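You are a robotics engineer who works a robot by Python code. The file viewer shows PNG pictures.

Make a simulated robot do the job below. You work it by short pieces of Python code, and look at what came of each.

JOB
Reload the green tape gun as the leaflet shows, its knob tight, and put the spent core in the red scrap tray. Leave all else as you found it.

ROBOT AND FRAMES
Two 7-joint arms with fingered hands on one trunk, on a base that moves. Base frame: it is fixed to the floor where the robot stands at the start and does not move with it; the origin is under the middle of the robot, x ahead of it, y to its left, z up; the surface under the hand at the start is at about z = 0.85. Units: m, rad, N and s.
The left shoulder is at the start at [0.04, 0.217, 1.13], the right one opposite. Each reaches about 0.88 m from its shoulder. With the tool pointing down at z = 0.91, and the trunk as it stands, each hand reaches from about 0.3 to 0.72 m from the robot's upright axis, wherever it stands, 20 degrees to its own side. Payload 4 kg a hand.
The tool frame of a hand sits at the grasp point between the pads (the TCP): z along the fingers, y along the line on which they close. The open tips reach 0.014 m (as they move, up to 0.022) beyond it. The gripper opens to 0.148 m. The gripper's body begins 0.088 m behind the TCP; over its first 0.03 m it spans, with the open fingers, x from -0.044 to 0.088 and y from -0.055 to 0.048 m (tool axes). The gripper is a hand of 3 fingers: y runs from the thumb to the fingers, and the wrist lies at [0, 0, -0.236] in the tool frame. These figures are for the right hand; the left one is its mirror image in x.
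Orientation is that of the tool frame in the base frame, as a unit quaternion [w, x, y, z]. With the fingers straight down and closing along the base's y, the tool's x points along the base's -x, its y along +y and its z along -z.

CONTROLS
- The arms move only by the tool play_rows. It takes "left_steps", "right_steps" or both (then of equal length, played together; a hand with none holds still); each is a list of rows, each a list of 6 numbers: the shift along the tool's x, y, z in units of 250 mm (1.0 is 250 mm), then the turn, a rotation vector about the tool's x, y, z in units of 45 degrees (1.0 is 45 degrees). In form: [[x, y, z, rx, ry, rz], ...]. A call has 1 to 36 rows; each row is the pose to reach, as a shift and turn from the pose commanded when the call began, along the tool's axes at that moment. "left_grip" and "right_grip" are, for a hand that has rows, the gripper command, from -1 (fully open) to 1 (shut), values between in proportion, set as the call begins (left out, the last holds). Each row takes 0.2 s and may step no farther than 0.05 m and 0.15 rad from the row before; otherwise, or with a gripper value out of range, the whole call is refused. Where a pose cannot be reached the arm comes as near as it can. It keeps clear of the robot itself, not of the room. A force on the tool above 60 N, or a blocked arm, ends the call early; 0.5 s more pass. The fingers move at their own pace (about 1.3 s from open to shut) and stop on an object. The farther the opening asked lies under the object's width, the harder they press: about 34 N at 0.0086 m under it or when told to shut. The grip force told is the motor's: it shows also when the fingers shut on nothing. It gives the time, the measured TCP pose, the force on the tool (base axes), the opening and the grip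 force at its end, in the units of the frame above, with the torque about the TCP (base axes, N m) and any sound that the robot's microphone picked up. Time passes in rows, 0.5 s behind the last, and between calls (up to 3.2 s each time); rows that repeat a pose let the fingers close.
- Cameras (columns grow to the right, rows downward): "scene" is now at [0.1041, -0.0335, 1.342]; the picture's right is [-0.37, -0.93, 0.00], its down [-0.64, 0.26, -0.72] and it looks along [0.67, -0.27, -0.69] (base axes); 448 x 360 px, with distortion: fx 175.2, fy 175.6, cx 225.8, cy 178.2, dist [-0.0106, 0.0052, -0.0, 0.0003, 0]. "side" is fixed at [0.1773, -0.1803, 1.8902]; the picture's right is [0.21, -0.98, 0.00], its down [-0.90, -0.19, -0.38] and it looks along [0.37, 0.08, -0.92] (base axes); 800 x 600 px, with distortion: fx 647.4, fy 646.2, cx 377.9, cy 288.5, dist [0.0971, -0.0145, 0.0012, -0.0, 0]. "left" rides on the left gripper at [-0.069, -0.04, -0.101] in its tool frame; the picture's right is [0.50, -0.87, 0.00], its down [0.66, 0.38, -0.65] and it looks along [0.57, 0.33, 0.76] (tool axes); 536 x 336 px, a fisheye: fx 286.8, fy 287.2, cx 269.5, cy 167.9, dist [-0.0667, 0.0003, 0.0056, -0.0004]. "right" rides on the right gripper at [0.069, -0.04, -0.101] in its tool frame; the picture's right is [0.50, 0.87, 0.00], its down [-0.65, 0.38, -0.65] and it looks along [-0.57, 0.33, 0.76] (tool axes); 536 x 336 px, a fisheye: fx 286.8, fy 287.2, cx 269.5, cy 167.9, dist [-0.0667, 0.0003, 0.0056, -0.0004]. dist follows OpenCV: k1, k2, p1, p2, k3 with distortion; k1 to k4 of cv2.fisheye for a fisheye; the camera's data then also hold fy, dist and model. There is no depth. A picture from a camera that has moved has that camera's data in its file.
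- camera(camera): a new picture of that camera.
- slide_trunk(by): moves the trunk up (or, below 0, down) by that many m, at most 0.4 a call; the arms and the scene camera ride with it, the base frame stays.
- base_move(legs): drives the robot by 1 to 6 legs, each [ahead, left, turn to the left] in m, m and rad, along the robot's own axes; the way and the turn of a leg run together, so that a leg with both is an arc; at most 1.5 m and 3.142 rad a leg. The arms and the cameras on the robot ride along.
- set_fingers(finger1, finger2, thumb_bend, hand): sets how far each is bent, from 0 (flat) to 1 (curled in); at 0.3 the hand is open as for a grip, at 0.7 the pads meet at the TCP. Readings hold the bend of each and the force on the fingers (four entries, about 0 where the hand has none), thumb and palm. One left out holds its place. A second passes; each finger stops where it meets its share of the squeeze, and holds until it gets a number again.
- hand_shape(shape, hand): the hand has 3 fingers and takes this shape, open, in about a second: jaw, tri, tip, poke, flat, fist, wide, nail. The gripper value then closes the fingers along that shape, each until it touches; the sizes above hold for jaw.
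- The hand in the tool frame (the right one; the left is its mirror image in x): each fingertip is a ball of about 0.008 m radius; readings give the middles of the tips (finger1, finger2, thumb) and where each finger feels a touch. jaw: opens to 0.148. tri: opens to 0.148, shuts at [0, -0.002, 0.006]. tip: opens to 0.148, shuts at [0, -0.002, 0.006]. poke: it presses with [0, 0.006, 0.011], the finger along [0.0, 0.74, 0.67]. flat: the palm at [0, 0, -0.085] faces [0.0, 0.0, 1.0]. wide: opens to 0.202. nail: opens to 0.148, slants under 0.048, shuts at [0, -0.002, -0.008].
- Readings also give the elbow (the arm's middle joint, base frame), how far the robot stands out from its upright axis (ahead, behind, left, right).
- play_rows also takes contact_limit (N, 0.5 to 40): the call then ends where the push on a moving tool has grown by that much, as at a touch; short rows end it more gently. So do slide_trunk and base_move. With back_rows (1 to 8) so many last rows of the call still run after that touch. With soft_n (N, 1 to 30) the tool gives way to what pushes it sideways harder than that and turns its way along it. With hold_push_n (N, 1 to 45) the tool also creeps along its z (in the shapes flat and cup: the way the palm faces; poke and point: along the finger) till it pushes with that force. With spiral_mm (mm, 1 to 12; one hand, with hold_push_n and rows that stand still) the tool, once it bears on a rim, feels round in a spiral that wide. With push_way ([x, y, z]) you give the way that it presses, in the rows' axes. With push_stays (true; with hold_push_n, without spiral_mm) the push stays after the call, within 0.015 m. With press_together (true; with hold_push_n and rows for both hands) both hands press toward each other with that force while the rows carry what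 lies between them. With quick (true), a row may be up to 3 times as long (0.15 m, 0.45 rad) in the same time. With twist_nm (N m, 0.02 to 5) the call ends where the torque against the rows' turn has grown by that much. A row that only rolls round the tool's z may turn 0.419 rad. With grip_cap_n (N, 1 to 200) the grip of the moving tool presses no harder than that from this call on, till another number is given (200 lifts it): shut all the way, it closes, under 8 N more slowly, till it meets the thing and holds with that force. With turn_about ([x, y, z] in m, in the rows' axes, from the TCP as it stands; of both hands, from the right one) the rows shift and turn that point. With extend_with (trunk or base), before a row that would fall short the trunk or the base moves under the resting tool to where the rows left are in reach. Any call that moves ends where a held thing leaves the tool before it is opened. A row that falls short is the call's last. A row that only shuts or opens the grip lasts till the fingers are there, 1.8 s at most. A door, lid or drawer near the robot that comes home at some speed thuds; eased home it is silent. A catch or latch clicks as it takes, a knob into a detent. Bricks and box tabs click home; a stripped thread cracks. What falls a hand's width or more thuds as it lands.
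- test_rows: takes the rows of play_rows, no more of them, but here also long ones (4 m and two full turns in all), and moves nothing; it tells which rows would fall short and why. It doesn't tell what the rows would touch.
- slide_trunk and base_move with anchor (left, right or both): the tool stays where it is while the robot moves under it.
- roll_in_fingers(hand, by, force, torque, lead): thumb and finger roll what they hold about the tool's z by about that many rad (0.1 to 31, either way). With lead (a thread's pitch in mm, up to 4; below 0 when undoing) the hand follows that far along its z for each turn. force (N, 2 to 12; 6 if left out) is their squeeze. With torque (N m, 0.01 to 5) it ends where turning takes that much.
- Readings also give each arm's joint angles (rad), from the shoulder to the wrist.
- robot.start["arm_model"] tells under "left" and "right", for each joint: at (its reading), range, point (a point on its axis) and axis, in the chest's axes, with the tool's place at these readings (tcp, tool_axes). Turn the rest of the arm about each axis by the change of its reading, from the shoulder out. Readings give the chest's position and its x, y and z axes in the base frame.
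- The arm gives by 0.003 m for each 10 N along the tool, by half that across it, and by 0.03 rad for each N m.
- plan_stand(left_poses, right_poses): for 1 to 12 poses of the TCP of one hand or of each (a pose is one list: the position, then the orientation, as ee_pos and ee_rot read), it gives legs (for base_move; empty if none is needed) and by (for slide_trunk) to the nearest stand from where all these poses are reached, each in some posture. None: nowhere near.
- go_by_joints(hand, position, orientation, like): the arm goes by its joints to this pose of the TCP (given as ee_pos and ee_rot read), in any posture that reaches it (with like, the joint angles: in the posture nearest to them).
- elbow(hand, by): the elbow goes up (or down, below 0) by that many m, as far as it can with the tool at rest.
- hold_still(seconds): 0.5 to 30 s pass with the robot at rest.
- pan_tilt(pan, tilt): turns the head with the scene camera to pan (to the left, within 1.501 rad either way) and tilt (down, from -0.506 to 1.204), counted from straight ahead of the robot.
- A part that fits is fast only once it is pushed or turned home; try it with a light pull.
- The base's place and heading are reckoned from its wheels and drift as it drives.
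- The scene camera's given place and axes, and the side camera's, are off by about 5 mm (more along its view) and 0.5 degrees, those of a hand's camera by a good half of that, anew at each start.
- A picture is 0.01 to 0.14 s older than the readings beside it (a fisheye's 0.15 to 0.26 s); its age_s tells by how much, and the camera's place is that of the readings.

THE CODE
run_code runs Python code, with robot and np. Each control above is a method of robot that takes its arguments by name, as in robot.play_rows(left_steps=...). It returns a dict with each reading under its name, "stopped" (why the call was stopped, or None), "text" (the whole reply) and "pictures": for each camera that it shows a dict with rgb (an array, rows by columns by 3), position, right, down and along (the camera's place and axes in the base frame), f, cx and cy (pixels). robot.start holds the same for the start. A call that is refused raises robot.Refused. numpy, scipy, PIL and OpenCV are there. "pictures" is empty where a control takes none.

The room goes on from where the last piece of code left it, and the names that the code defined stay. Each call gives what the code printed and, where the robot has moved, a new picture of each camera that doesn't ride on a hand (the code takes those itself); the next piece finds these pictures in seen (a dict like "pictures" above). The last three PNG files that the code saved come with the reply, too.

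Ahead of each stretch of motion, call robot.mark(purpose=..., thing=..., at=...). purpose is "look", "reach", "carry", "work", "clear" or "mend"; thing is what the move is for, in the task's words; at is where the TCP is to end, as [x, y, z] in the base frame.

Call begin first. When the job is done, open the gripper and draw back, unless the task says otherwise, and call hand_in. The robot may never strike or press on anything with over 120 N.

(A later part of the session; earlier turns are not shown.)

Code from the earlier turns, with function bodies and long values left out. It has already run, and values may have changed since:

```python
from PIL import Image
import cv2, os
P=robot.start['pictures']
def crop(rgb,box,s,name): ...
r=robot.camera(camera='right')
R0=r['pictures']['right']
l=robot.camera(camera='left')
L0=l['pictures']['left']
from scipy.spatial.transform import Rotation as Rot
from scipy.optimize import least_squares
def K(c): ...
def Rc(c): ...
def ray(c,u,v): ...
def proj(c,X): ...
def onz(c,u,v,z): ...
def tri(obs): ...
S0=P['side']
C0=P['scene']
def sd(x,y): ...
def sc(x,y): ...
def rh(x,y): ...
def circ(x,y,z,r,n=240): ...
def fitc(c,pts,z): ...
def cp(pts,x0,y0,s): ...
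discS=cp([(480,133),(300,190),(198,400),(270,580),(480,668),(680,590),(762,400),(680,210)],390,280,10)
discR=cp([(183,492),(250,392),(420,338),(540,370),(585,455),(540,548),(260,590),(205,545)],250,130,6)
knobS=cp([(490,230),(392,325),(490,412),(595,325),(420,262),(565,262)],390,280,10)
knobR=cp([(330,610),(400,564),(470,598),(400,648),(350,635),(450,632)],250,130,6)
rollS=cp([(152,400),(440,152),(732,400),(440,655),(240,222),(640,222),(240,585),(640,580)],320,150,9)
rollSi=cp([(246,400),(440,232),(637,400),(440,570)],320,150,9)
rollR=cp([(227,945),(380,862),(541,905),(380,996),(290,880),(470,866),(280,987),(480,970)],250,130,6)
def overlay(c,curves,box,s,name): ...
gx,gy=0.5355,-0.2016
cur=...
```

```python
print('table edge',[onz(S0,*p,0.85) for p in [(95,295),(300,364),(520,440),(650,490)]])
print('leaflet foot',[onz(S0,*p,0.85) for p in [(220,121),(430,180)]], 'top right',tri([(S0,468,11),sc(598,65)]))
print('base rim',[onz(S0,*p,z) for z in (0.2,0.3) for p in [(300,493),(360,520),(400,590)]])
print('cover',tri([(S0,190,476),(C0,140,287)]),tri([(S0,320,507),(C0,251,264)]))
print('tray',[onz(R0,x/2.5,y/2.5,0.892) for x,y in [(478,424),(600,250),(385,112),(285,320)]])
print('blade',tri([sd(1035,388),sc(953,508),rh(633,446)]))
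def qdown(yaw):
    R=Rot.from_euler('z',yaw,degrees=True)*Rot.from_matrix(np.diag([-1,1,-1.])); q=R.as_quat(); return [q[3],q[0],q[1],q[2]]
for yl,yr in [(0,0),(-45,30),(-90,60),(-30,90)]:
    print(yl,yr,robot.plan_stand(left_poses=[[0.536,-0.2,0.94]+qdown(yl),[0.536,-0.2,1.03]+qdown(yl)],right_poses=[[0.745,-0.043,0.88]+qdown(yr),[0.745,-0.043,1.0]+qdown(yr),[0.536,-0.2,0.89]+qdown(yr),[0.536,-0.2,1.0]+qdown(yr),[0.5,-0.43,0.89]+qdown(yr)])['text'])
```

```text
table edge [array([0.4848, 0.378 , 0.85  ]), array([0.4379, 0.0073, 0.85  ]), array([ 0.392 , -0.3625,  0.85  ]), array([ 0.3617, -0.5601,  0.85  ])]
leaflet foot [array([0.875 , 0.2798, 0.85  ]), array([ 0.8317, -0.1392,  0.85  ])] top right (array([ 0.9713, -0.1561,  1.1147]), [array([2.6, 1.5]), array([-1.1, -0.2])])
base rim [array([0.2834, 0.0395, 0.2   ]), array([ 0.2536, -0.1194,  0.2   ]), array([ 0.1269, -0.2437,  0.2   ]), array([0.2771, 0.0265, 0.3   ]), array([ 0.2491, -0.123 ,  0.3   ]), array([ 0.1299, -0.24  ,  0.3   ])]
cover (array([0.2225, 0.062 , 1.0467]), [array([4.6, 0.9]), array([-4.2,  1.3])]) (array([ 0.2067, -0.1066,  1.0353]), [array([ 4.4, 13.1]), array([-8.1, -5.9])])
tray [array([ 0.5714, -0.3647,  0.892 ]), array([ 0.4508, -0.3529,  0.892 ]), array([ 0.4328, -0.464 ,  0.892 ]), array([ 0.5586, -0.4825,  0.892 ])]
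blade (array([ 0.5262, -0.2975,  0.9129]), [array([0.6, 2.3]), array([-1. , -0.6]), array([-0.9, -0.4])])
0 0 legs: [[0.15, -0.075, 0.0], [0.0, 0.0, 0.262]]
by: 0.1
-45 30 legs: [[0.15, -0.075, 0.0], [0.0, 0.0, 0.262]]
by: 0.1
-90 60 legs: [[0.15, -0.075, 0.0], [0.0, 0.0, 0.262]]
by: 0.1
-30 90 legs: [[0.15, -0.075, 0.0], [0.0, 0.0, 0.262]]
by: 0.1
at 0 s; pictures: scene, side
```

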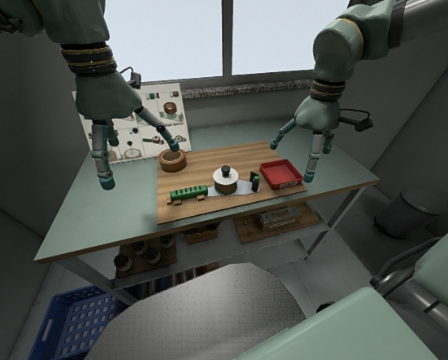

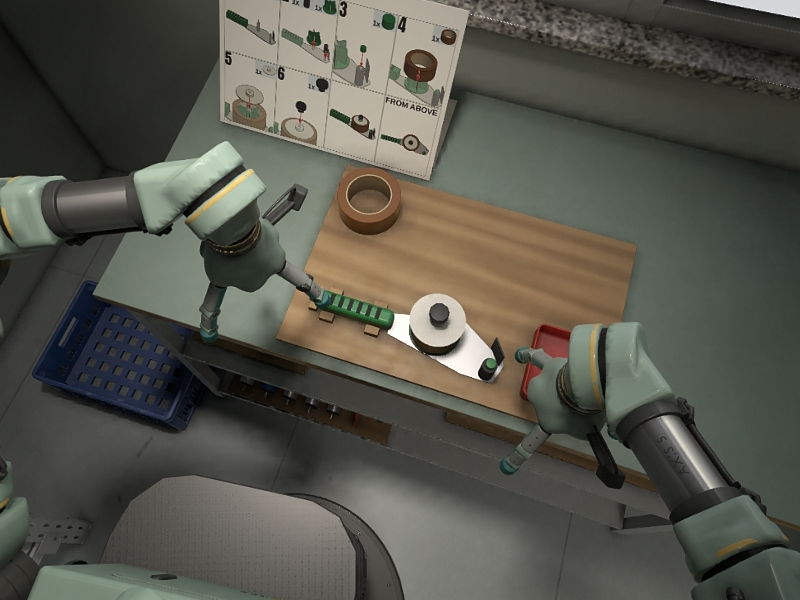

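```python
AM=robot.start['arm_model']
def fk(h,q):
    m=AM[h]; R=np.eye(3); t=np.zeros(3); pts=[]
    for i in range(7):
        a=np.array(m['axis'][i]); a/=np.linalg.norm(a); p=np.array(m['point'][i])
        pts.append(R@p+t)
        Ri=Rot.from_rotvec(a*(q[i]-m['at'][i])).as_matrix()
        t=t+R@(p-Ri@p); R=R@Ri
    return R@np.array(m['tcp'])+t, R@np.array(m['tool_axes']).T, np.array(pts)
def Rdown(yaw): return Rot.from_euler('z',yaw,degrees=True).as_matrix()@np.diag([-1,1,-1.])
def ik(h,p,R,q0,chest,head=0):
    Rb=Rot.from_euler('z',head).as_matrix(); pc=Rb.T@(np.array(p)-chest); Rcx=Rb.T@R
    lo,hi=np.array(AM[h]['range']).T; q0=np.clip(q0,lo+.06,hi-.06)
    def f(q):
        a,b,_=fk(h,q); return np.r_[(a-pc)*10,Rot.from_matrix(b@Rcx.T).as_rotvec(),0.01*(q-q0)]
    s=least_squares(f,q0,bounds=(lo+.05,hi-.05)); a,b,pts=fk(h,s.x)
    return s.x,np.linalg.norm(a-pc),Rb@pts[3]+chest
ql=np.array(robot.start['left_joint angles']); qr=np.array(robot.start['right_joint angles'])
for bx,by_,hd in [(0.11,-0.04,0),(0.11,-0.08,0),(0.11,-0.06,0.1)]:
    ch=np.array([bx+.0036,by_,1.129]); print('---',bx,by_,hd)
    for y in (0,-45,-90):
        q,e,el=ik('left',[0.536,-0.2,0.94],Rdown(y),ql,ch,hd); print('L knob',y,q,round(e,4),el)
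    for nm,p in [('gun',[0.536,-0.2,0.9]),('roll',[0.745,-0.043,0.885]),('rollup',[0.745,-0.043,0.98]),('tray',[0.503,-0.416,0.89])]:
        for y in (0,45):
            q,e,el=ik('right',p,Rdown(y),qr,ch,hd); print('R',nm,y,q,round(e,4),el)
```

```text
--- 0.11 -0.04 0
L knob 0 [ 1.7217 -0.1984 -1.6206  1.3474 -1.9912  1.8509 -0.6188] 0.0 [0.4974 0.0766 1.1827]
L knob -45 [ 1.7619 -0.2014 -1.6739  1.3477 -1.9063  1.7821 -1.3814] 0.0 [0.495  0.0757 1.195 ]
L knob -90 [ 1.7897 -0.2046 -1.7107  1.3482 -1.8485  1.7357 -2.1538] 0.0 [0.493  0.0747 1.2034]
R gun 0 [-1.1019  2.5156  0.9456  2.0894 -1.727   1.2289  2.5329] 0.0029 [ 0.4336 -0.4492  1.2561]
R gun 45 [-1.1019  2.5156  0.9456  2.0895 -1.7272  1.2286  1.7479] 0.0029 [ 0.4336 -0.4492  1.2561]
R roll 0 [-1.1019  2.5156  0.8006  1.8877 -1.7186  0.3011  2.8198] 0.1219 [ 0.4336 -0.4514  1.2524]
R roll 45 [-1.1019  2.5156  0.8006  1.8879 -1.7201  0.3008  2.0362] 0.1219 [ 0.4336 -0.4514  1.2524]
R rollup 0 [-1.1019  2.5156  0.988   1.8197 -1.5695  0.48    2.6179] 0.0804 [ 0.4335 -0.4486  1.2572]
R rollup 45 [-1.1019  2.5156  0.988   1.8199 -1.5699  0.4798  1.833 ] 0.0804 [ 0.4335 -0.4486  1.2572]
R tray 0 [-0.6606  2.2745  0.2012  2.0648 -1.5268  0.986   1.9958] 0.0 [ 0.3197 -0.5295  1.3034]
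R tray 45 [-0.6633  2.2664  0.2109  2.065  -1.5373  0.998   1.2116] 0.0 [ 0.3189 -0.5312  1.3014]
--- 0.11 -0.08 0
L knob 0 [ 1.7147 -0.0831 -1.6098  1.4958 -2.0092  1.8571 -0.5871] 0.0 [0.5069 0.0778 1.1819]
L knob -45 [ 1.7612 -0.0863 -1.6692  1.4961 -1.9197  1.7764 -1.3449] 0.0 [0.5043 0.0768 1.1966]
L knob -90 [ 1.7934 -0.0899 -1.7104  1.4965 -1.8589  1.7218 -2.1146] 0.0 [0.502  0.0756 1.2068]
R gun 0 [-1.1019  2.5156  0.9527  2.1338 -1.7141  1.0659  2.6469] 0.0103 [ 0.4336 -0.4891  1.2563]
R gun 45 [-1.1019  2.5156  0.9527  2.1339 -1.7142  1.0657  1.8619] 0.0103 [ 0.4336 -0.4891  1.2563]
R roll 0 [-1.1019  2.5156  0.824   1.9202 -1.7805  0.2669  2.9246] 0.1474 [ 0.4336 -0.4911  1.253 ]
R roll 45 [-1.1019  2.5156  0.8239  1.921  -1.7874  0.2667  2.1467] 0.1474 [ 0.4336 -0.4911  1.253 ]
R rollup 0 [-1.1019  2.5156  0.9918  1.8634 -1.6199  0.3944  2.7395] 0.1048 [ 0.4335 -0.4885  1.2573]
R rollup 45 [-1.1019  2.5156  0.9918  1.8636 -1.6207  0.3941  1.9552] 0.1048 [ 0.4335 -0.4885  1.2573]
R tray 0 [-0.7119  2.3491  0.2741  2.123  -1.5371  0.9459  2.1491] 0.0 [ 0.3418 -0.5492  1.311 ]
R tray 45 [-0.7146  2.3426  0.2822  2.1232 -1.5454  0.9558  1.3647] 0.0 [ 0.3413 -0.5508  1.3093]
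--- 0.11 -0.06 0.1
L knob 0 [ 1.7294 -0.2569 -1.6224  1.3232 -1.9773  1.8416 -0.6812] 0.0 [0.4791 0.0734 1.1842]
L knob -45 [ 1.7678 -0.2596 -1.6716  1.3236 -1.896   1.777  -1.4457] 0.0 [0.4768 0.0723 1.1958]
L knob -90 [ 1.7944 -0.2625 -1.7056  1.3241 -1.8405  1.7332 -2.2192] 0.0 [0.4749 0.0713 1.2037]
R gun 0 [-1.0563  2.5156  0.8825  2.1294 -1.7214  1.2426  2.6338] 0.0 [ 0.4671 -0.4367  1.2673]
R gun 45 [-1.0565  2.5156  0.8829  2.1295 -1.7217  1.2429  1.8488] 0.0 [ 0.4671 -0.4367  1.2672]
R roll 0 [-1.1019  2.5156  0.7772  1.8485 -1.6468  0.3515  2.7946] 0.0961 [ 0.4731 -0.4378  1.2518]
R roll 45 [-1.1019  2.5156  0.7772  1.8486 -1.6474  0.3513  2.01  ] 0.0961 [ 0.4731 -0.4378  1.2518]
R rollup 0 [-1.1019  2.5156  0.992   1.7646 -1.5297  0.6073  2.5805] 0.0578 [ 0.4726 -0.4346  1.2573]
R rollup 45 [-1.1019  2.5156  0.992   1.7647 -1.5298  0.6072  1.7953] 0.0578 [ 0.4726 -0.4346  1.2573]
R tray 0 [-0.5329  2.1643  0.1064  2.1654 -1.6432  1.0489  2.1047] 0.0 [ 0.3302 -0.5568  1.2942]
R tray 45 [-0.5302  2.1809  0.0901  2.1656 -1.6264  1.0242  1.3218] 0.0 [ 0.3318 -0.5534  1.2985]
at 0 s; pictures: none, as the robot has not moved
```

```python
print('left leg foot',onz(S0,222,398,0),'right',onz(S0,622,530,0),onz(C0,305,258,0))
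print('crate',onz(S0,180,428,0.2),onz(S0,180,428,0.1))
print('shelf things',tri([(S0,390,440),(C0,172,262)]))
qn=np.array([1.75,0.3,1.6,1.5,-1.3,1.8,0.5])
for bx,by_,hd in [(0.10,-0.08,0),(0.11,-0.06,0)]:
    ch=np.array([bx+.0036,by_,1.129]); print('---',bx,by_,hd)
    for nm,p in [('gun',[0.536,-0.2,0.9]),('gunup',[0.536,-0.2,1.02]),('roll',[0.745,-0.043,0.885]),('rollup',[0.745,-0.043,0.98]),('tray',[0.503,-0.416,0.89]),('park',[0.66,-0.33,0.88])]:
        for y in (0,45):
            q,e,el=ik('right',p,Rdown(y),qn,ch,hd); print('R',nm,y,q,round(e,4),el)
ch=np.array([0.1136,-0.06,1.129])
q1,e,_=ik('right',[0.536,-0.2,1.02],Rdown(0),qn,ch)
for s in np.linspace(0,1,9):
    a,b,pts=fk('right',qr+(q1-qr)*s); print(round(s,2),a+ch,b[:,2],pts[3]+ch)
crop(S0['rgb'],(150,330,700,600),2.5,'a.png')
crop(C0['rgb'],(0,180,448,360),3,'b.png')
```

```text
left leg foot [0.5049 0.3569 0.    ] right [ 0.3928 -0.8024  0.    ] [ 0.3782 -0.7878  0.    ]
crate [0.3748 0.3806 0.2   ] [0.3865 0.4137 0.1   ]
shelf things (array([ 0.283 , -0.079 ,  1.0331]), [array([-71.8,  12.8]), array([ 41.2, -34.6])])
--- 0.1 -0.08 0
R gun 0 [ 2.0834 -0.3514  2.5156  1.8146  0.769   1.6366 -0.023 ] 0.0291 [ 0.4548 -0.1859  1.2811]
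R gun 45 [ 2.0834 -0.3514  2.5156  1.8143  0.7687  1.637  -0.8082] 0.0291 [ 0.4548 -0.1859  1.2811]
R gunup 0 [ 2.3455 -0.3514  2.5156  1.7641  0.4743  1.8273  0.1073] 0.0297 [ 0.4049 -0.1858  1.3577]
R gunup 45 [ 2.3454 -0.3514  2.5156  1.7639  0.474   1.8277 -0.6779] 0.0298 [ 0.4049 -0.1858  1.3577]
R roll 0 [ 1.4368 -0.3514 -0.3958  0.265   2.8123  2.0373  1.334 ] 0.0017 [ 0.479  -0.1587  1.1135]
R roll 45 [ 1.4366 -0.3514 -0.396   0.2655  2.8123  2.0375  0.5487] 0.0017 [ 0.479  -0.1587  1.1135]
R rollup 0 [ 1.612  -0.3514 -0.4166  0.2291  2.8123  2.1984  1.245 ] 0.0025 [ 0.4764 -0.1581  1.1728]
R rollup 45 [ 1.6119 -0.3514 -0.4168  0.2295  2.8123  2.1986  0.4598] 0.0025 [ 0.4764 -0.1581  1.1727]
R tray 0 [ 1.268  -0.3514  1.2164  1.9946  0.4563  2.8123 -1.2557] 0.0107 [ 0.4793 -0.1961  1.0361]
R tray 45 [ 2.2464 -0.1762  2.5156  2.0849  0.9281  0.7553 -0.7525] 0.0 [ 0.4367 -0.2483  1.339 ]
R park 0 [ 1.1834 -0.3514  0.8691  1.3109  0.8277  2.8123 -0.4083] 0.0115 [ 0.4719 -0.1913  1.0167]
R park 45 [ 1.1835 -0.3514  0.8692  1.3105  0.8276  2.8123 -1.1934] 0.0116 [ 0.4719 -0.1913  1.0168]
--- 0.11 -0.06 0
R gun 0 [ 2.1274 -0.3514  2.5156  1.9226  0.8358  1.5281 -0.0745] 0.0251 [ 0.4578 -0.1658  1.2949]
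R gun 45 [ 2.1274 -0.3514  2.5156  1.9224  0.8355  1.5285 -0.8597] 0.0252 [ 0.4578 -0.1658  1.2949]
R gunup 0 [ 2.3997 -0.3514  2.5156  1.8619  0.5158  1.707   0.0953] 0.0254 [ 0.4021 -0.1658  1.3718]
R gunup 45 [ 2.3996 -0.3514  2.5156  1.8617  0.5156  1.7074 -0.69  ] 0.0254 [ 0.4021 -0.1658  1.3718]
R roll 0 [ 1.3291 -0.3514 -0.1352  0.4836  2.3485  2.3094  1.1097] 0.0001 [ 0.4882 -0.1459  1.0785]
R roll 45 [ 1.5813 -0.3514  2.5156  0.0849  0.1348  1.8674  0.4882] 0.0042 [ 0.4986 -0.1661  1.1107]
R rollup 0 [ 1.5502 -0.3514 -0.1362  0.3486  2.348   2.4322  1.0363] 0.0002 [ 0.4913 -0.1457  1.1541]
R rollup 45 [ 1.5522 -0.3514 -0.1379  0.3442  2.3536  2.4279  0.2544] 0.0002 [ 0.4912 -0.1457  1.1547]
R tray 0 [ 1.1915 -0.3514  1.1186  2.0659  0.4908  2.8123 -1.2776] 0.0039 [ 0.4818 -0.1751  1.0131]
R tray 45 [ 1.1918 -0.3514  1.1189  2.0657  0.4906  2.8123 -2.063 ] 0.0039 [ 0.4818 -0.1751  1.0132]
R park 0 [ 1.166  -0.3514  0.8808  1.4072  0.8055  2.8123 -0.498 ] 0.0085 [ 0.4798 -0.1715  1.0107]
R park 45 [ 1.1661 -0.3514  0.8809  1.4069  0.8054  2.8123 -1.2831] 0.0085 [ 0.4798 -0.1715  1.0107]
0.0 [ 0.4869 -0.4138  1.0705] [ 0.0073 -0.0002 -1.    ] [ 0.2397 -0.5171  1.3902]
0.12 [ 0.4627 -0.3313  1.2312] [ 0.3482  0.5292 -0.7738] [ 0.157  -0.5914  1.3152]
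0.25 [ 0.3202 -0.3184  1.3791] [ 0.3648  0.8881 -0.2797] [ 0.1382 -0.6337  1.2051]
0.38 [ 0.1164 -0.3781  1.3966] [0.0124 0.9946 0.1033] [ 0.1924 -0.6383  1.1056]
0.5 [-0.0154 -0.4713  1.2561] [-0.4497  0.886   0.1136] [ 0.2981 -0.6025  1.0592]
0.62 [ 0.024  -0.5359  1.0513] [-0.7003  0.6851 -0.2006] [ 0.4109 -0.5281  1.0872]
0.75 [ 0.2124 -0.5191  0.9195] [-0.6258  0.5214 -0.5801] [ 0.4816 -0.422   1.1779]
0.88 [ 0.4256 -0.4054  0.9268] [-0.3644  0.4574 -0.8112] [ 0.4782 -0.296   1.2904]
1.0 [ 0.5425 -0.2245  1.0215] [-0.1244  0.4673 -0.8753] [ 0.4021 -0.1658  1.3718]
at 0 s; pictures: a.png, b.png
```

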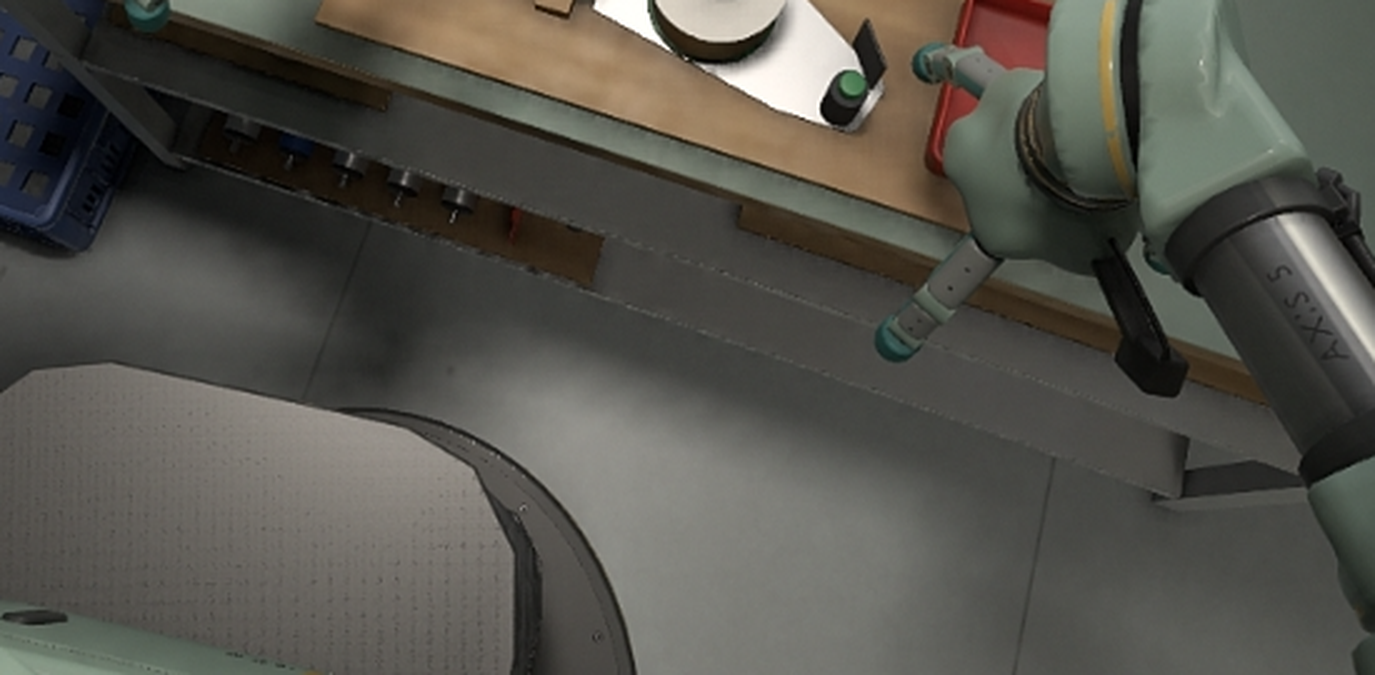

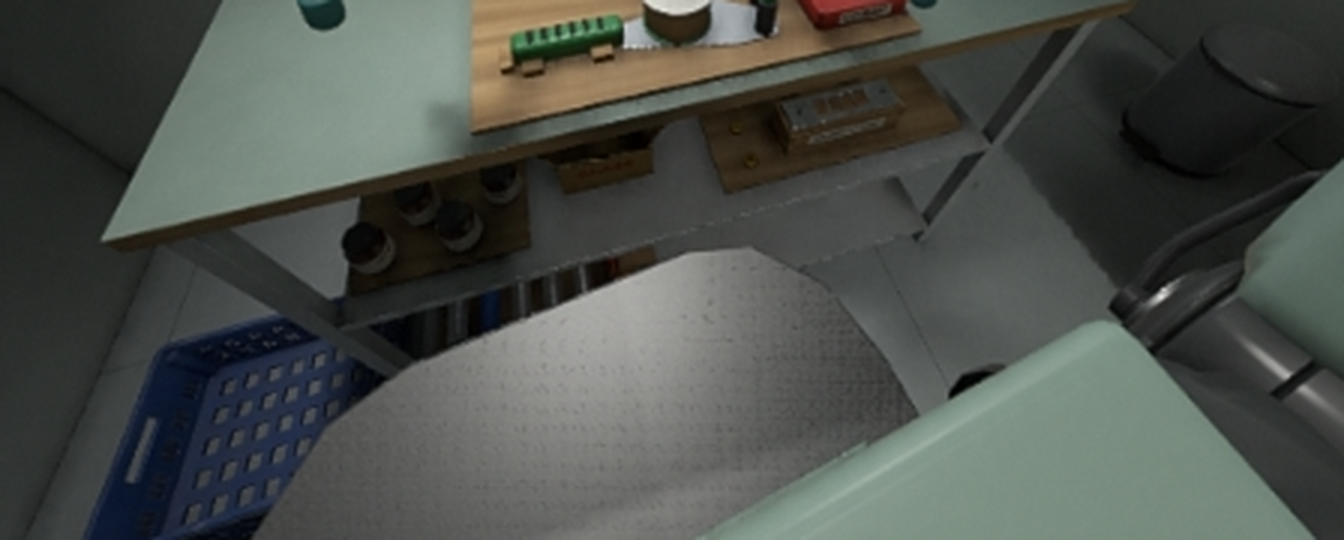

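```python
for z in (0.7,0.8,0.9,1.0):
    print(z,[onz(S0,*p,z)[:2] for p in [(195,475),(313,501),(340,517),(357,548)]],[onz(C0,*p,z)[:2] for p in [(140,298),(227,265),(251,263),(276,277)]])
qn=np.array([1.75,0.3,-1.6,1.5,-1.8,1.8,0.5])
for bx,by_,hd in [(0.10,-0.08,0),(0.11,-0.06,0)]:
    ch=np.array([bx+.0036,by_,1.129]); print('---',bx,by_,hd)
    for nm,p in [('gun',[0.536,-0.2,0.9]),('gunup',[0.536,-0.2,1.02]),('roll',[0.745,-0.043,0.885]),('rollup',[0.745,-0.043,0.98]),('tray',[0.503,-0.416,0.89]),('park',[0.66,-0.33,0.88])]:
        for y in (0,):
            q,e,el=ik('right',p,Rdown(y),qn,ch,hd); print('R',nm,y,q,round(e,4),el)
ch=np.array([0.1136,-0.06,1.129])
q1,e,_=ik('right',[0.536,-0.2,1.02],Rdown(0),qn,ch)
for s in np.linspace(0,1,9):
    a,b,pts=fk('right',qr+(q1-qr)*s); print(round(s,2),a+ch,b[:,2],pts[3]+ch)
```

```text
0.7 [array([0.2443, 0.1619]), array([ 0.244, -0.051]), array([ 0.2286, -0.1028]), array([ 0.1876, -0.1421])] [array([0.3288, 0.1629]), array([ 0.3185, -0.1248]), array([ 0.293 , -0.2059]), array([ 0.2215, -0.2622])]
0.8 [array([0.2387, 0.1332]), array([ 0.2384, -0.0618]), array([ 0.2243, -0.1093]), array([ 0.1868, -0.1453])] [array([0.2938, 0.1323]), array([ 0.2851, -0.1106]), array([ 0.2636, -0.179 ]), array([ 0.2033, -0.2266])]
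0.9 [array([0.233 , 0.1044]), array([ 0.2328, -0.0727]), array([ 0.22  , -0.1158]), array([ 0.1859, -0.1485])] [array([0.2588, 0.1017]), array([ 0.2517, -0.0964]), array([ 0.2342, -0.1522]), array([ 0.185, -0.191])]
1.0 [array([0.2274, 0.0757]), array([ 0.2272, -0.0836]), array([ 0.2157, -0.1223]), array([ 0.185 , -0.1517])] [array([0.2238, 0.0711]), array([ 0.2183, -0.0821]), array([ 0.2047, -0.1253]), array([ 0.1667, -0.1553])]
--- 0.1 -0.08 0
R gun 0 [ 1.4613  0.5688 -1.4099  1.9861 -2.3281  2.1012  2.2603] 0.0 [ 0.4616 -0.467   1.1011]
R gunup 0 [ 1.7626  0.5541 -1.4175  1.9079 -2.0914  2.1834  2.1934] 0.0 [ 0.4583 -0.4621  1.1983]
R roll 0 [ 1.5675 -0.3122 -1.7498  0.1938 -1.9655  1.8111  1.5063] 0.0016 [ 0.4778 -0.1549  1.1249]
R rollup 0 [ 1.7273 -0.3092 -1.7643  0.1927 -1.9588  1.9771  1.4216] 0.0024 [ 0.4748 -0.156   1.1785]
R tray 0 [ 1.5604  1.1648 -1.5784  2.0855 -2.1865  1.8946  1.8836] 0.0 [ 0.311  -0.6189  1.1292]
R park 0 [ 1.557   0.685  -1.6016  1.4615 -2.1627  1.857   1.7579] 0.0 [ 0.441  -0.5031  1.1265]
--- 0.11 -0.06 0
R gun 0 [ 1.4577  0.6306 -1.406   2.0428 -2.3201  2.0988  2.2569] 0.0 [ 0.4604 -0.4667  1.1013]
R gunup 0 [ 1.766   0.615  -1.4137  1.9637 -2.0804  2.1865  2.1879] 0.0 [ 0.4575 -0.4617  1.1974]
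R roll 0 [ 1.5841 -0.1693 -1.7204  0.4739 -2.0045  1.8337  1.6305] 0.0 [ 0.5043 -0.1844  1.1317]
R rollup 0 [ 1.7374 -0.2401 -1.768   0.3023 -1.9756  2.0361  1.4276] 0.0001 [ 0.493  -0.1597  1.1833]
R tray 0 [ 1.5777  1.2259 -1.6003  2.0955 -2.1786  1.8835  1.8379] 0.0 [ 0.301  -0.6088  1.1314]
R park 0 [ 1.5575  0.7422 -1.6026  1.5048 -2.1629  1.8558  1.7445] 0.0 [ 0.4387 -0.5     1.1268]
0.0 [ 0.4869 -0.4138  1.0705] [ 0.0073 -0.0002 -1.    ] [ 0.2397 -0.5171  1.3902]
0.12 [ 0.4569 -0.4739  1.0652] [ 0.0682  0.1109 -0.9915] [ 0.1748 -0.5751  1.3392]
0.25 [ 0.438  -0.4945  1.0325] [ 0.0979  0.2519 -0.9628] [ 0.1426 -0.616   1.2646]
0.38 [ 0.4406 -0.4772  0.9926] [ 0.0873  0.3905 -0.9165] [ 0.1502 -0.6375  1.1848]
0.5 [ 0.461  -0.4303  0.9639] [ 0.0319  0.4872 -0.8727] [ 0.1951 -0.6386  1.1192]
0.62 [ 0.4878 -0.3665  0.9553] [-0.0506  0.5065 -0.8608] [ 0.2659 -0.6194  1.0836]
0.75 [ 0.5106 -0.2998  0.9656] [-0.1161  0.4273 -0.8966] [ 0.3454 -0.5817  1.0867]
0.88 [ 0.5258 -0.2418  0.9886] [-0.1105  0.2505 -0.9618] [ 0.4146 -0.5279  1.1277]
1.0 [ 0.536 -0.2    1.02 ] [-0.0002 -0.     -1.    ] [ 0.4575 -0.4617  1.1974]
at 0 s; pictures: none, as the robot has not moved
```

```python
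ST={}
def upd(r):
    for k,v in r.items():
        if k not in('pictures','text'): ST[k]=v
    return r
upd(robot.start)
def pose(h):
    q=ST[h+'_ee_rot']; return np.array(ST[h+'_ee_pos'],float),Rot.from_quat([q[1],q[2],q[3],q[0]]).as_matrix()
def brief(r,h):
    print('t',r.get('t'),'stopped:',r['stopped'])
    for k in ['ee_pos','ee_rot','contact_force','moment','gripper_width','finger_force','finger forces','fingertips','joint angles']:
        print('  ',k,r.get(h+'_'+k))
    for k in r:
        if not k.startswith(('left_','right_')) and k not in ('t','stopped','text','pictures','trunk travel left (down, up)','stands out','chest axes','head pan, tilt'): print('  ',k,r[k])
def mkrows(h,wps,speed=0.035,wspeed=0.11,n=None,hold=0,rnd=0.0):
    """wps: list of (pos,R); eased path from the present pose, corners rounded by rnd"""
    p0,R0_=pose(h); ps=[p0]+[np.array(w[0],float) for w in wps]; Rs=[R0_]+[w[1] for w in wps]
    seg=[max(np.linalg.norm(ps[i+1]-ps[i])/speed,Rot.from_matrix(Rs[i].T@Rs[i+1]).magnitude()/wspeed,1e-6) for i in range(len(wps))]
    cum=np.r_[0,np.cumsum(seg)]; T=cum[-1]
    rv=[Rot.from_matrix(R0_.T@R).as_rotvec() for R in Rs]
    def at(s):
        return np.array([np.interp(s,cum,[p[k] for p in ps]) for k in range(3)]),np.array([np.interp(s,cum,[v[k] for v in rv]) for k in range(3)])
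    if n is None: n=max(1,int(np.ceil(T*1.3)))
    rows=[]
    for i in range(1,n+1):
        u=i/n; s=T*(0.5*u+0.5*(3*u*u-2*u**3)); w=min(rnd,s,T-s)
        A=[at(s+d) for d in np.linspace(-w,w,9)]
        p=np.mean([a[0] for a in A],0); v=np.mean([a[1] for a in A],0)
        rows.append([float(x) for x in np.r_[R0_.T@(p-p0)/0.25,v/(np.pi/4)]])
    return rows+[rows[-1]]*hold
def go(h,wps,grip=None,speed=0.035,n=None,hold=0,rnd=0.0,test=False,**kw):
    rows=mkrows(h,wps,speed=speed,n=n,hold=hold,rnd=rnd)
    if test: print(len(rows),robot.test_rows(**{h+'_steps':rows})['text']); return
    a={h+'_steps':rows}
    if grip is not None: a[h+'_grip']=float(grip)
    r=upd(robot.play_rows(**a,**kw)); return r
def gw(w): return 1-2*w/0.148
robot.mark(purpose='reach',thing='knob of the tape gun',at=[0.575,0.0,1.13])
r=upd(robot.base_move(legs=[[0.125,-0.04,0.0]])); print(r['text'])
```

```text
t: 2.2
left_ee_pos: [0.5723, -0.0008, 1.1293]
left_ee_rot: [-0.001, -0.001, 1.0, 0.001]
left_contact_force: [-0.1, -0.7, -1.0]
left_moment: [-0.03, 0.0, -0.03]
left_gripper_width: 0.148
left_finger_force: 0.2
left_shape: jaw
left_bend: [0.3, 0.3, 0.3]
left_finger forces: [0.1, 0.1, 0.1, 0.0, 0.0, 0.0]
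left_fingertips: [[-0.0708, 0.0405, 0.006], [0.0711, 0.0415, 0.0062], [0.0004, -0.0819, 0.0062]]
left_joint angles: [2.107, 0.298, -1.576, 1.564, -1.794, 2.131, -1.004]
left_elbow: [0.4696, 0.2548, 1.3104]
right_ee_pos: [0.5036, -0.394, 1.0667]
right_ee_rot: [-0.001, -0.001, 1.0, 0.001]
right_contact_force: [0.7, -0.2, 0.9]
right_moment: [-0.03, 0.01, 0.01]
right_gripper_width: 0.1477
right_finger_force: 0.0
right_shape: jaw
right_bend: [0.3, 0.3, 0.3]
right_finger forces: [0.1, 0.1, 0.0, 0.0, 0.0, 0.1]
right_fingertips: [[0.0715, 0.041, 0.0058], [-0.0714, 0.0406, 0.0061], [-0.0003, -0.0818, 0.0061]]
right_joint angles: [-0.232, 2.398, 0.222, 2.004, -1.243, 1.405, 1.653]
right_elbow: [0.2562, -0.5006, 1.3857]
trunk travel left (down, up): [-0.3, 0.206]
robot x, y, heading: [0.1246, -0.0383, 0.002]
stands out: [0.544, 0.276, 0.355, 0.54]
chest position: [0.1266, -0.0415, 1.1296]
chest axes: [[1.0, 0.0014, -0.003], [-0.0014, 1.0, 0.0011], [0.003, -0.0011, 1.0]]
head pan, tilt: [-0.384, 0.759]
at 2 s; pictures: scene, side
```

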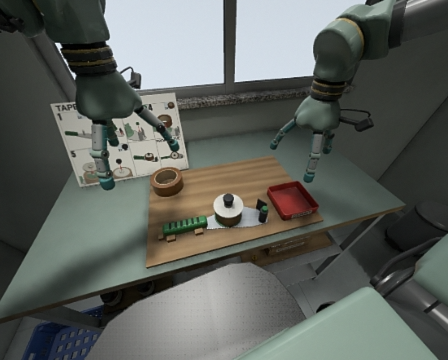

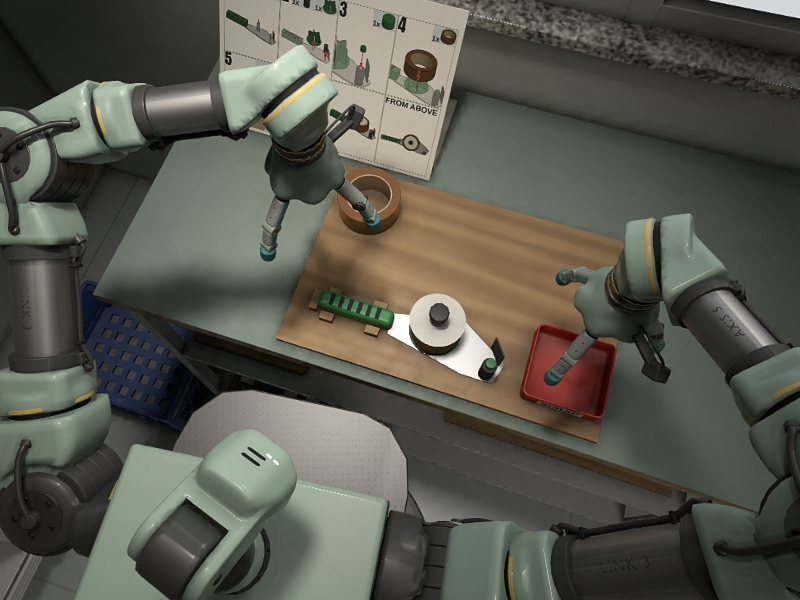

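```python
def cam(h):
    c=robot.camera(camera=h)['pictures'][h]
    if h in('left','right'): c['tcp'],c['R']=pose(h); c['tips']=np.array(ST[h+'_fingertips'])
    return c
R1=cam('right'); L1=cam('left'); C1=seen['scene']; S1=seen['side']
gx,gy=0.536,-0.2
cur=[circ(gx,gy,0.952,0.015,60),circ(gx,gy,0.917,0.045,90),circ(0.745,-0.042,0.906,0.056,90)]
overlay(R1,cur,(0,0,536,336),2.5,'a.png')
overlay(L1,cur,(0,0,536,336),2.5,'b.png')
for y in (0,-30,-60): go('left',[([gx,gy,1.0],Rdown(y)),([gx,gy,0.95],Rdown(y))],test=True)
go('right',[([gx,gy,1.0],Rdown(0)),([gx,gy,0.89],Rdown(0))],test=True)
go('right',[([gx,gy,1.0],Rdown(0)),([0.745,-0.042,0.98],Rdown(0)),([0.745,-0.042,0.89],Rdown(0))],test=True)
```

```text
11 every row is in reach
left fingertips at the last pose, as now bent (base frame): [[0.607, -0.158, 0.946], [0.465, -0.158, 0.946], [0.536, -0.281, 0.946]]
11 every row is in reach
left fingertips at the last pose, as now bent (base frame): [[0.618, -0.199, 0.946], [0.495, -0.128, 0.946], [0.495, -0.27, 0.946]]
15 every row is in reach
left fingertips at the last pose, as now bent (base frame): [[0.607, -0.24, 0.946], [0.536, -0.117, 0.946], [0.465, -0.24, 0.946]]
12 every row is in reach
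right fingertips at the last pose, as now bent (base frame): [[0.465, -0.16, 0.884], [0.607, -0.16, 0.885], [0.536, -0.283, 0.885]]
21 right hand would fall short: row 10, 11, 12, 13, 14, 15, 16, 17, 18, 19, 20, 21 (row 10: joint 1, 2 at its end (1 is at the shoulder); short by 0.012 m and 0.0 rad; another posture of the arm reaches the last pose; with extend_with the robot looks for a place from which the rows are in reach)
right fingertips at the last pose, as now bent (base frame): [[0.675, -0.002, 0.885], [0.817, -0.002, 0.885], [0.746, -0.125, 0.885]]
at 2 s; pictures: scene, side, a.png, b.png
```

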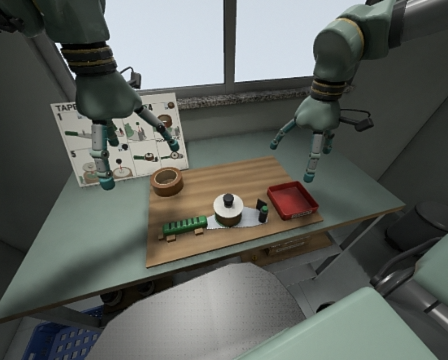

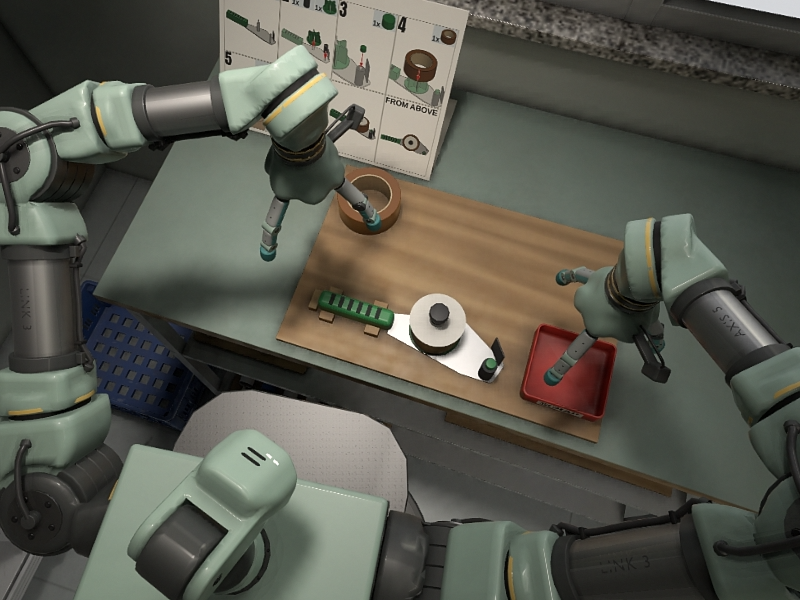

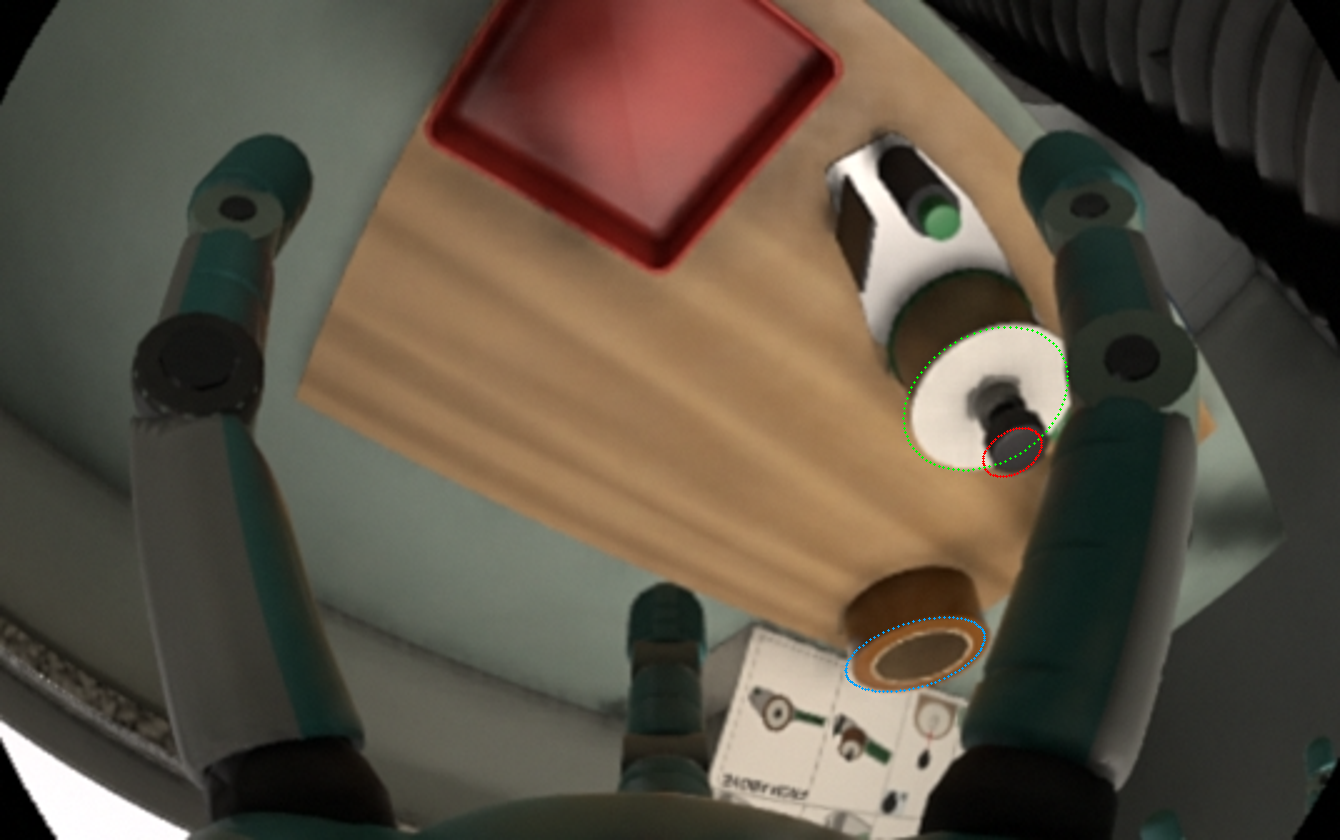

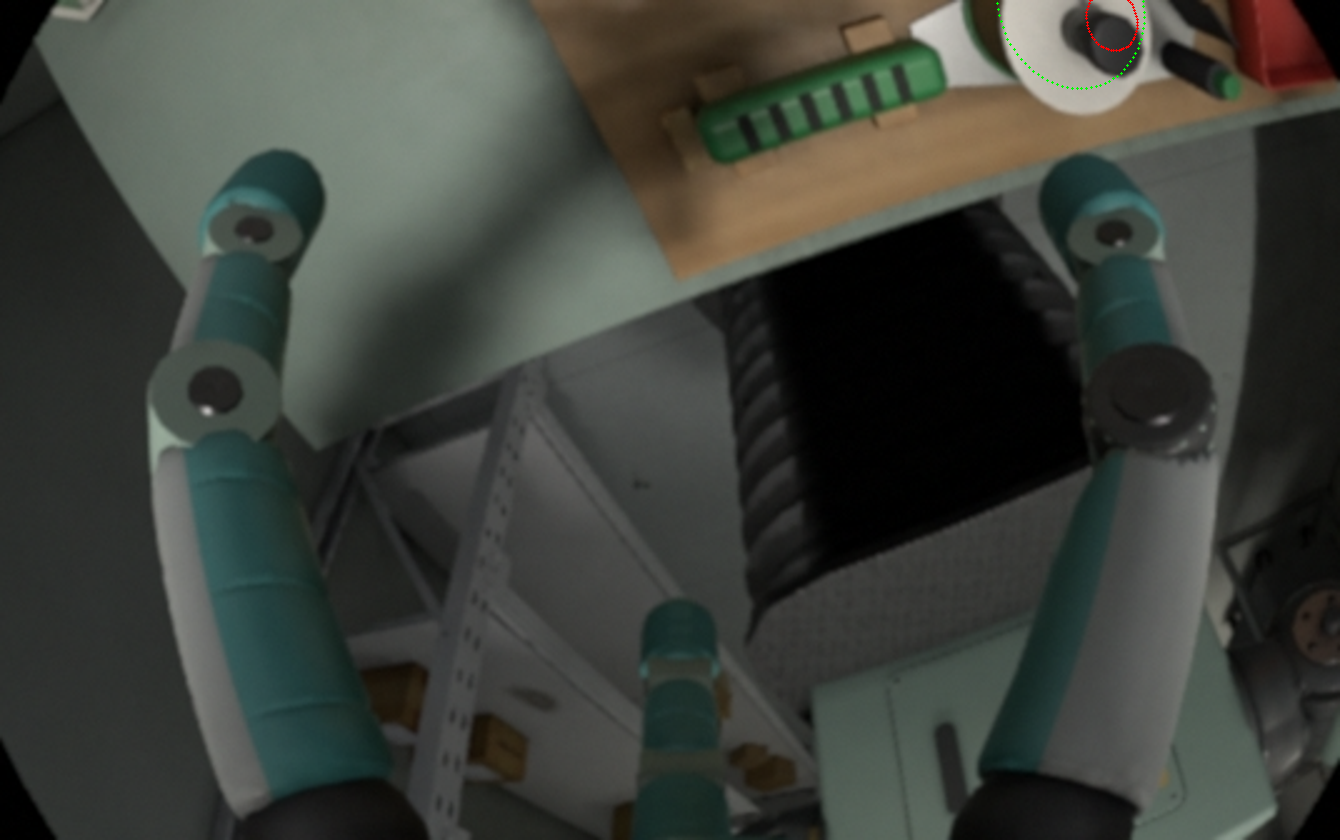

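```python
robot.mark(purpose='reach',thing='knob of the tape gun',at=[0.535,-0.2,0.955])
r=upd(robot.hand_shape(shape='tip',hand='left'))
r=go('left',[([0.535,-0.2,1.005],Rdown(0))],grip=gw(0.056)); brief(r,'left')
L2=cam('left'); R2=cam('right')
cur=[circ(gx,gy,0.952,0.015,60),circ(gx,gy,0.917,0.045,90)]
def tipballs(c):
    out=[]
    for t in c['tips']:
        X=c['tcp']+c['R']@t; d=X-c['position']; d/=np.linalg.norm(d); a=np.cross(d,[0,0,1]); a/=np.linalg.norm(a); b=np.cross(d,a)
        th=np.linspace(0,2*np.pi,50); out.append(X+0.008*(np.outer(np.cos(th),a)+np.outer(np.sin(th),b)))
    return out
overlay(L2,cur+tipballs(L2),(0,0,536,336),2.5,'a.png')
overlay(R2,cur+tipballs(R2),(0,0,536,336),2.5,'b.png')
```

```text
t 6.3 stopped: None
   ee_pos [0.5343, -0.1985, 1.0054]
   ee_rot [-0.001, -0.001, 1.0, 0.001]
   contact_force [1.1, 0.3, 0.7]
   moment [-0.01, 0.05, 0.01]
   gripper_width 0.0578
   finger_force 0.2
   finger forces [0.0, 0.1, 0.0, 0.0, 0.0, 0.0]
   fingertips [[-0.0317, 0.0167, 0.006], [0.0312, 0.0177, 0.006], [0.0005, -0.0357, 0.0053]]
   joint angles [1.861, -0.182, -1.553, 1.393, -1.911, 1.93, -0.616]
   left joints allow a turn about the tool's z of [2.269, -4.014]
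   robot x, y, heading [0.1246, -0.0382, 0.002]
   chest position [0.1267, -0.0418, 1.1292]
at 6 s; pictures: scene, side, a.png, b.png
```

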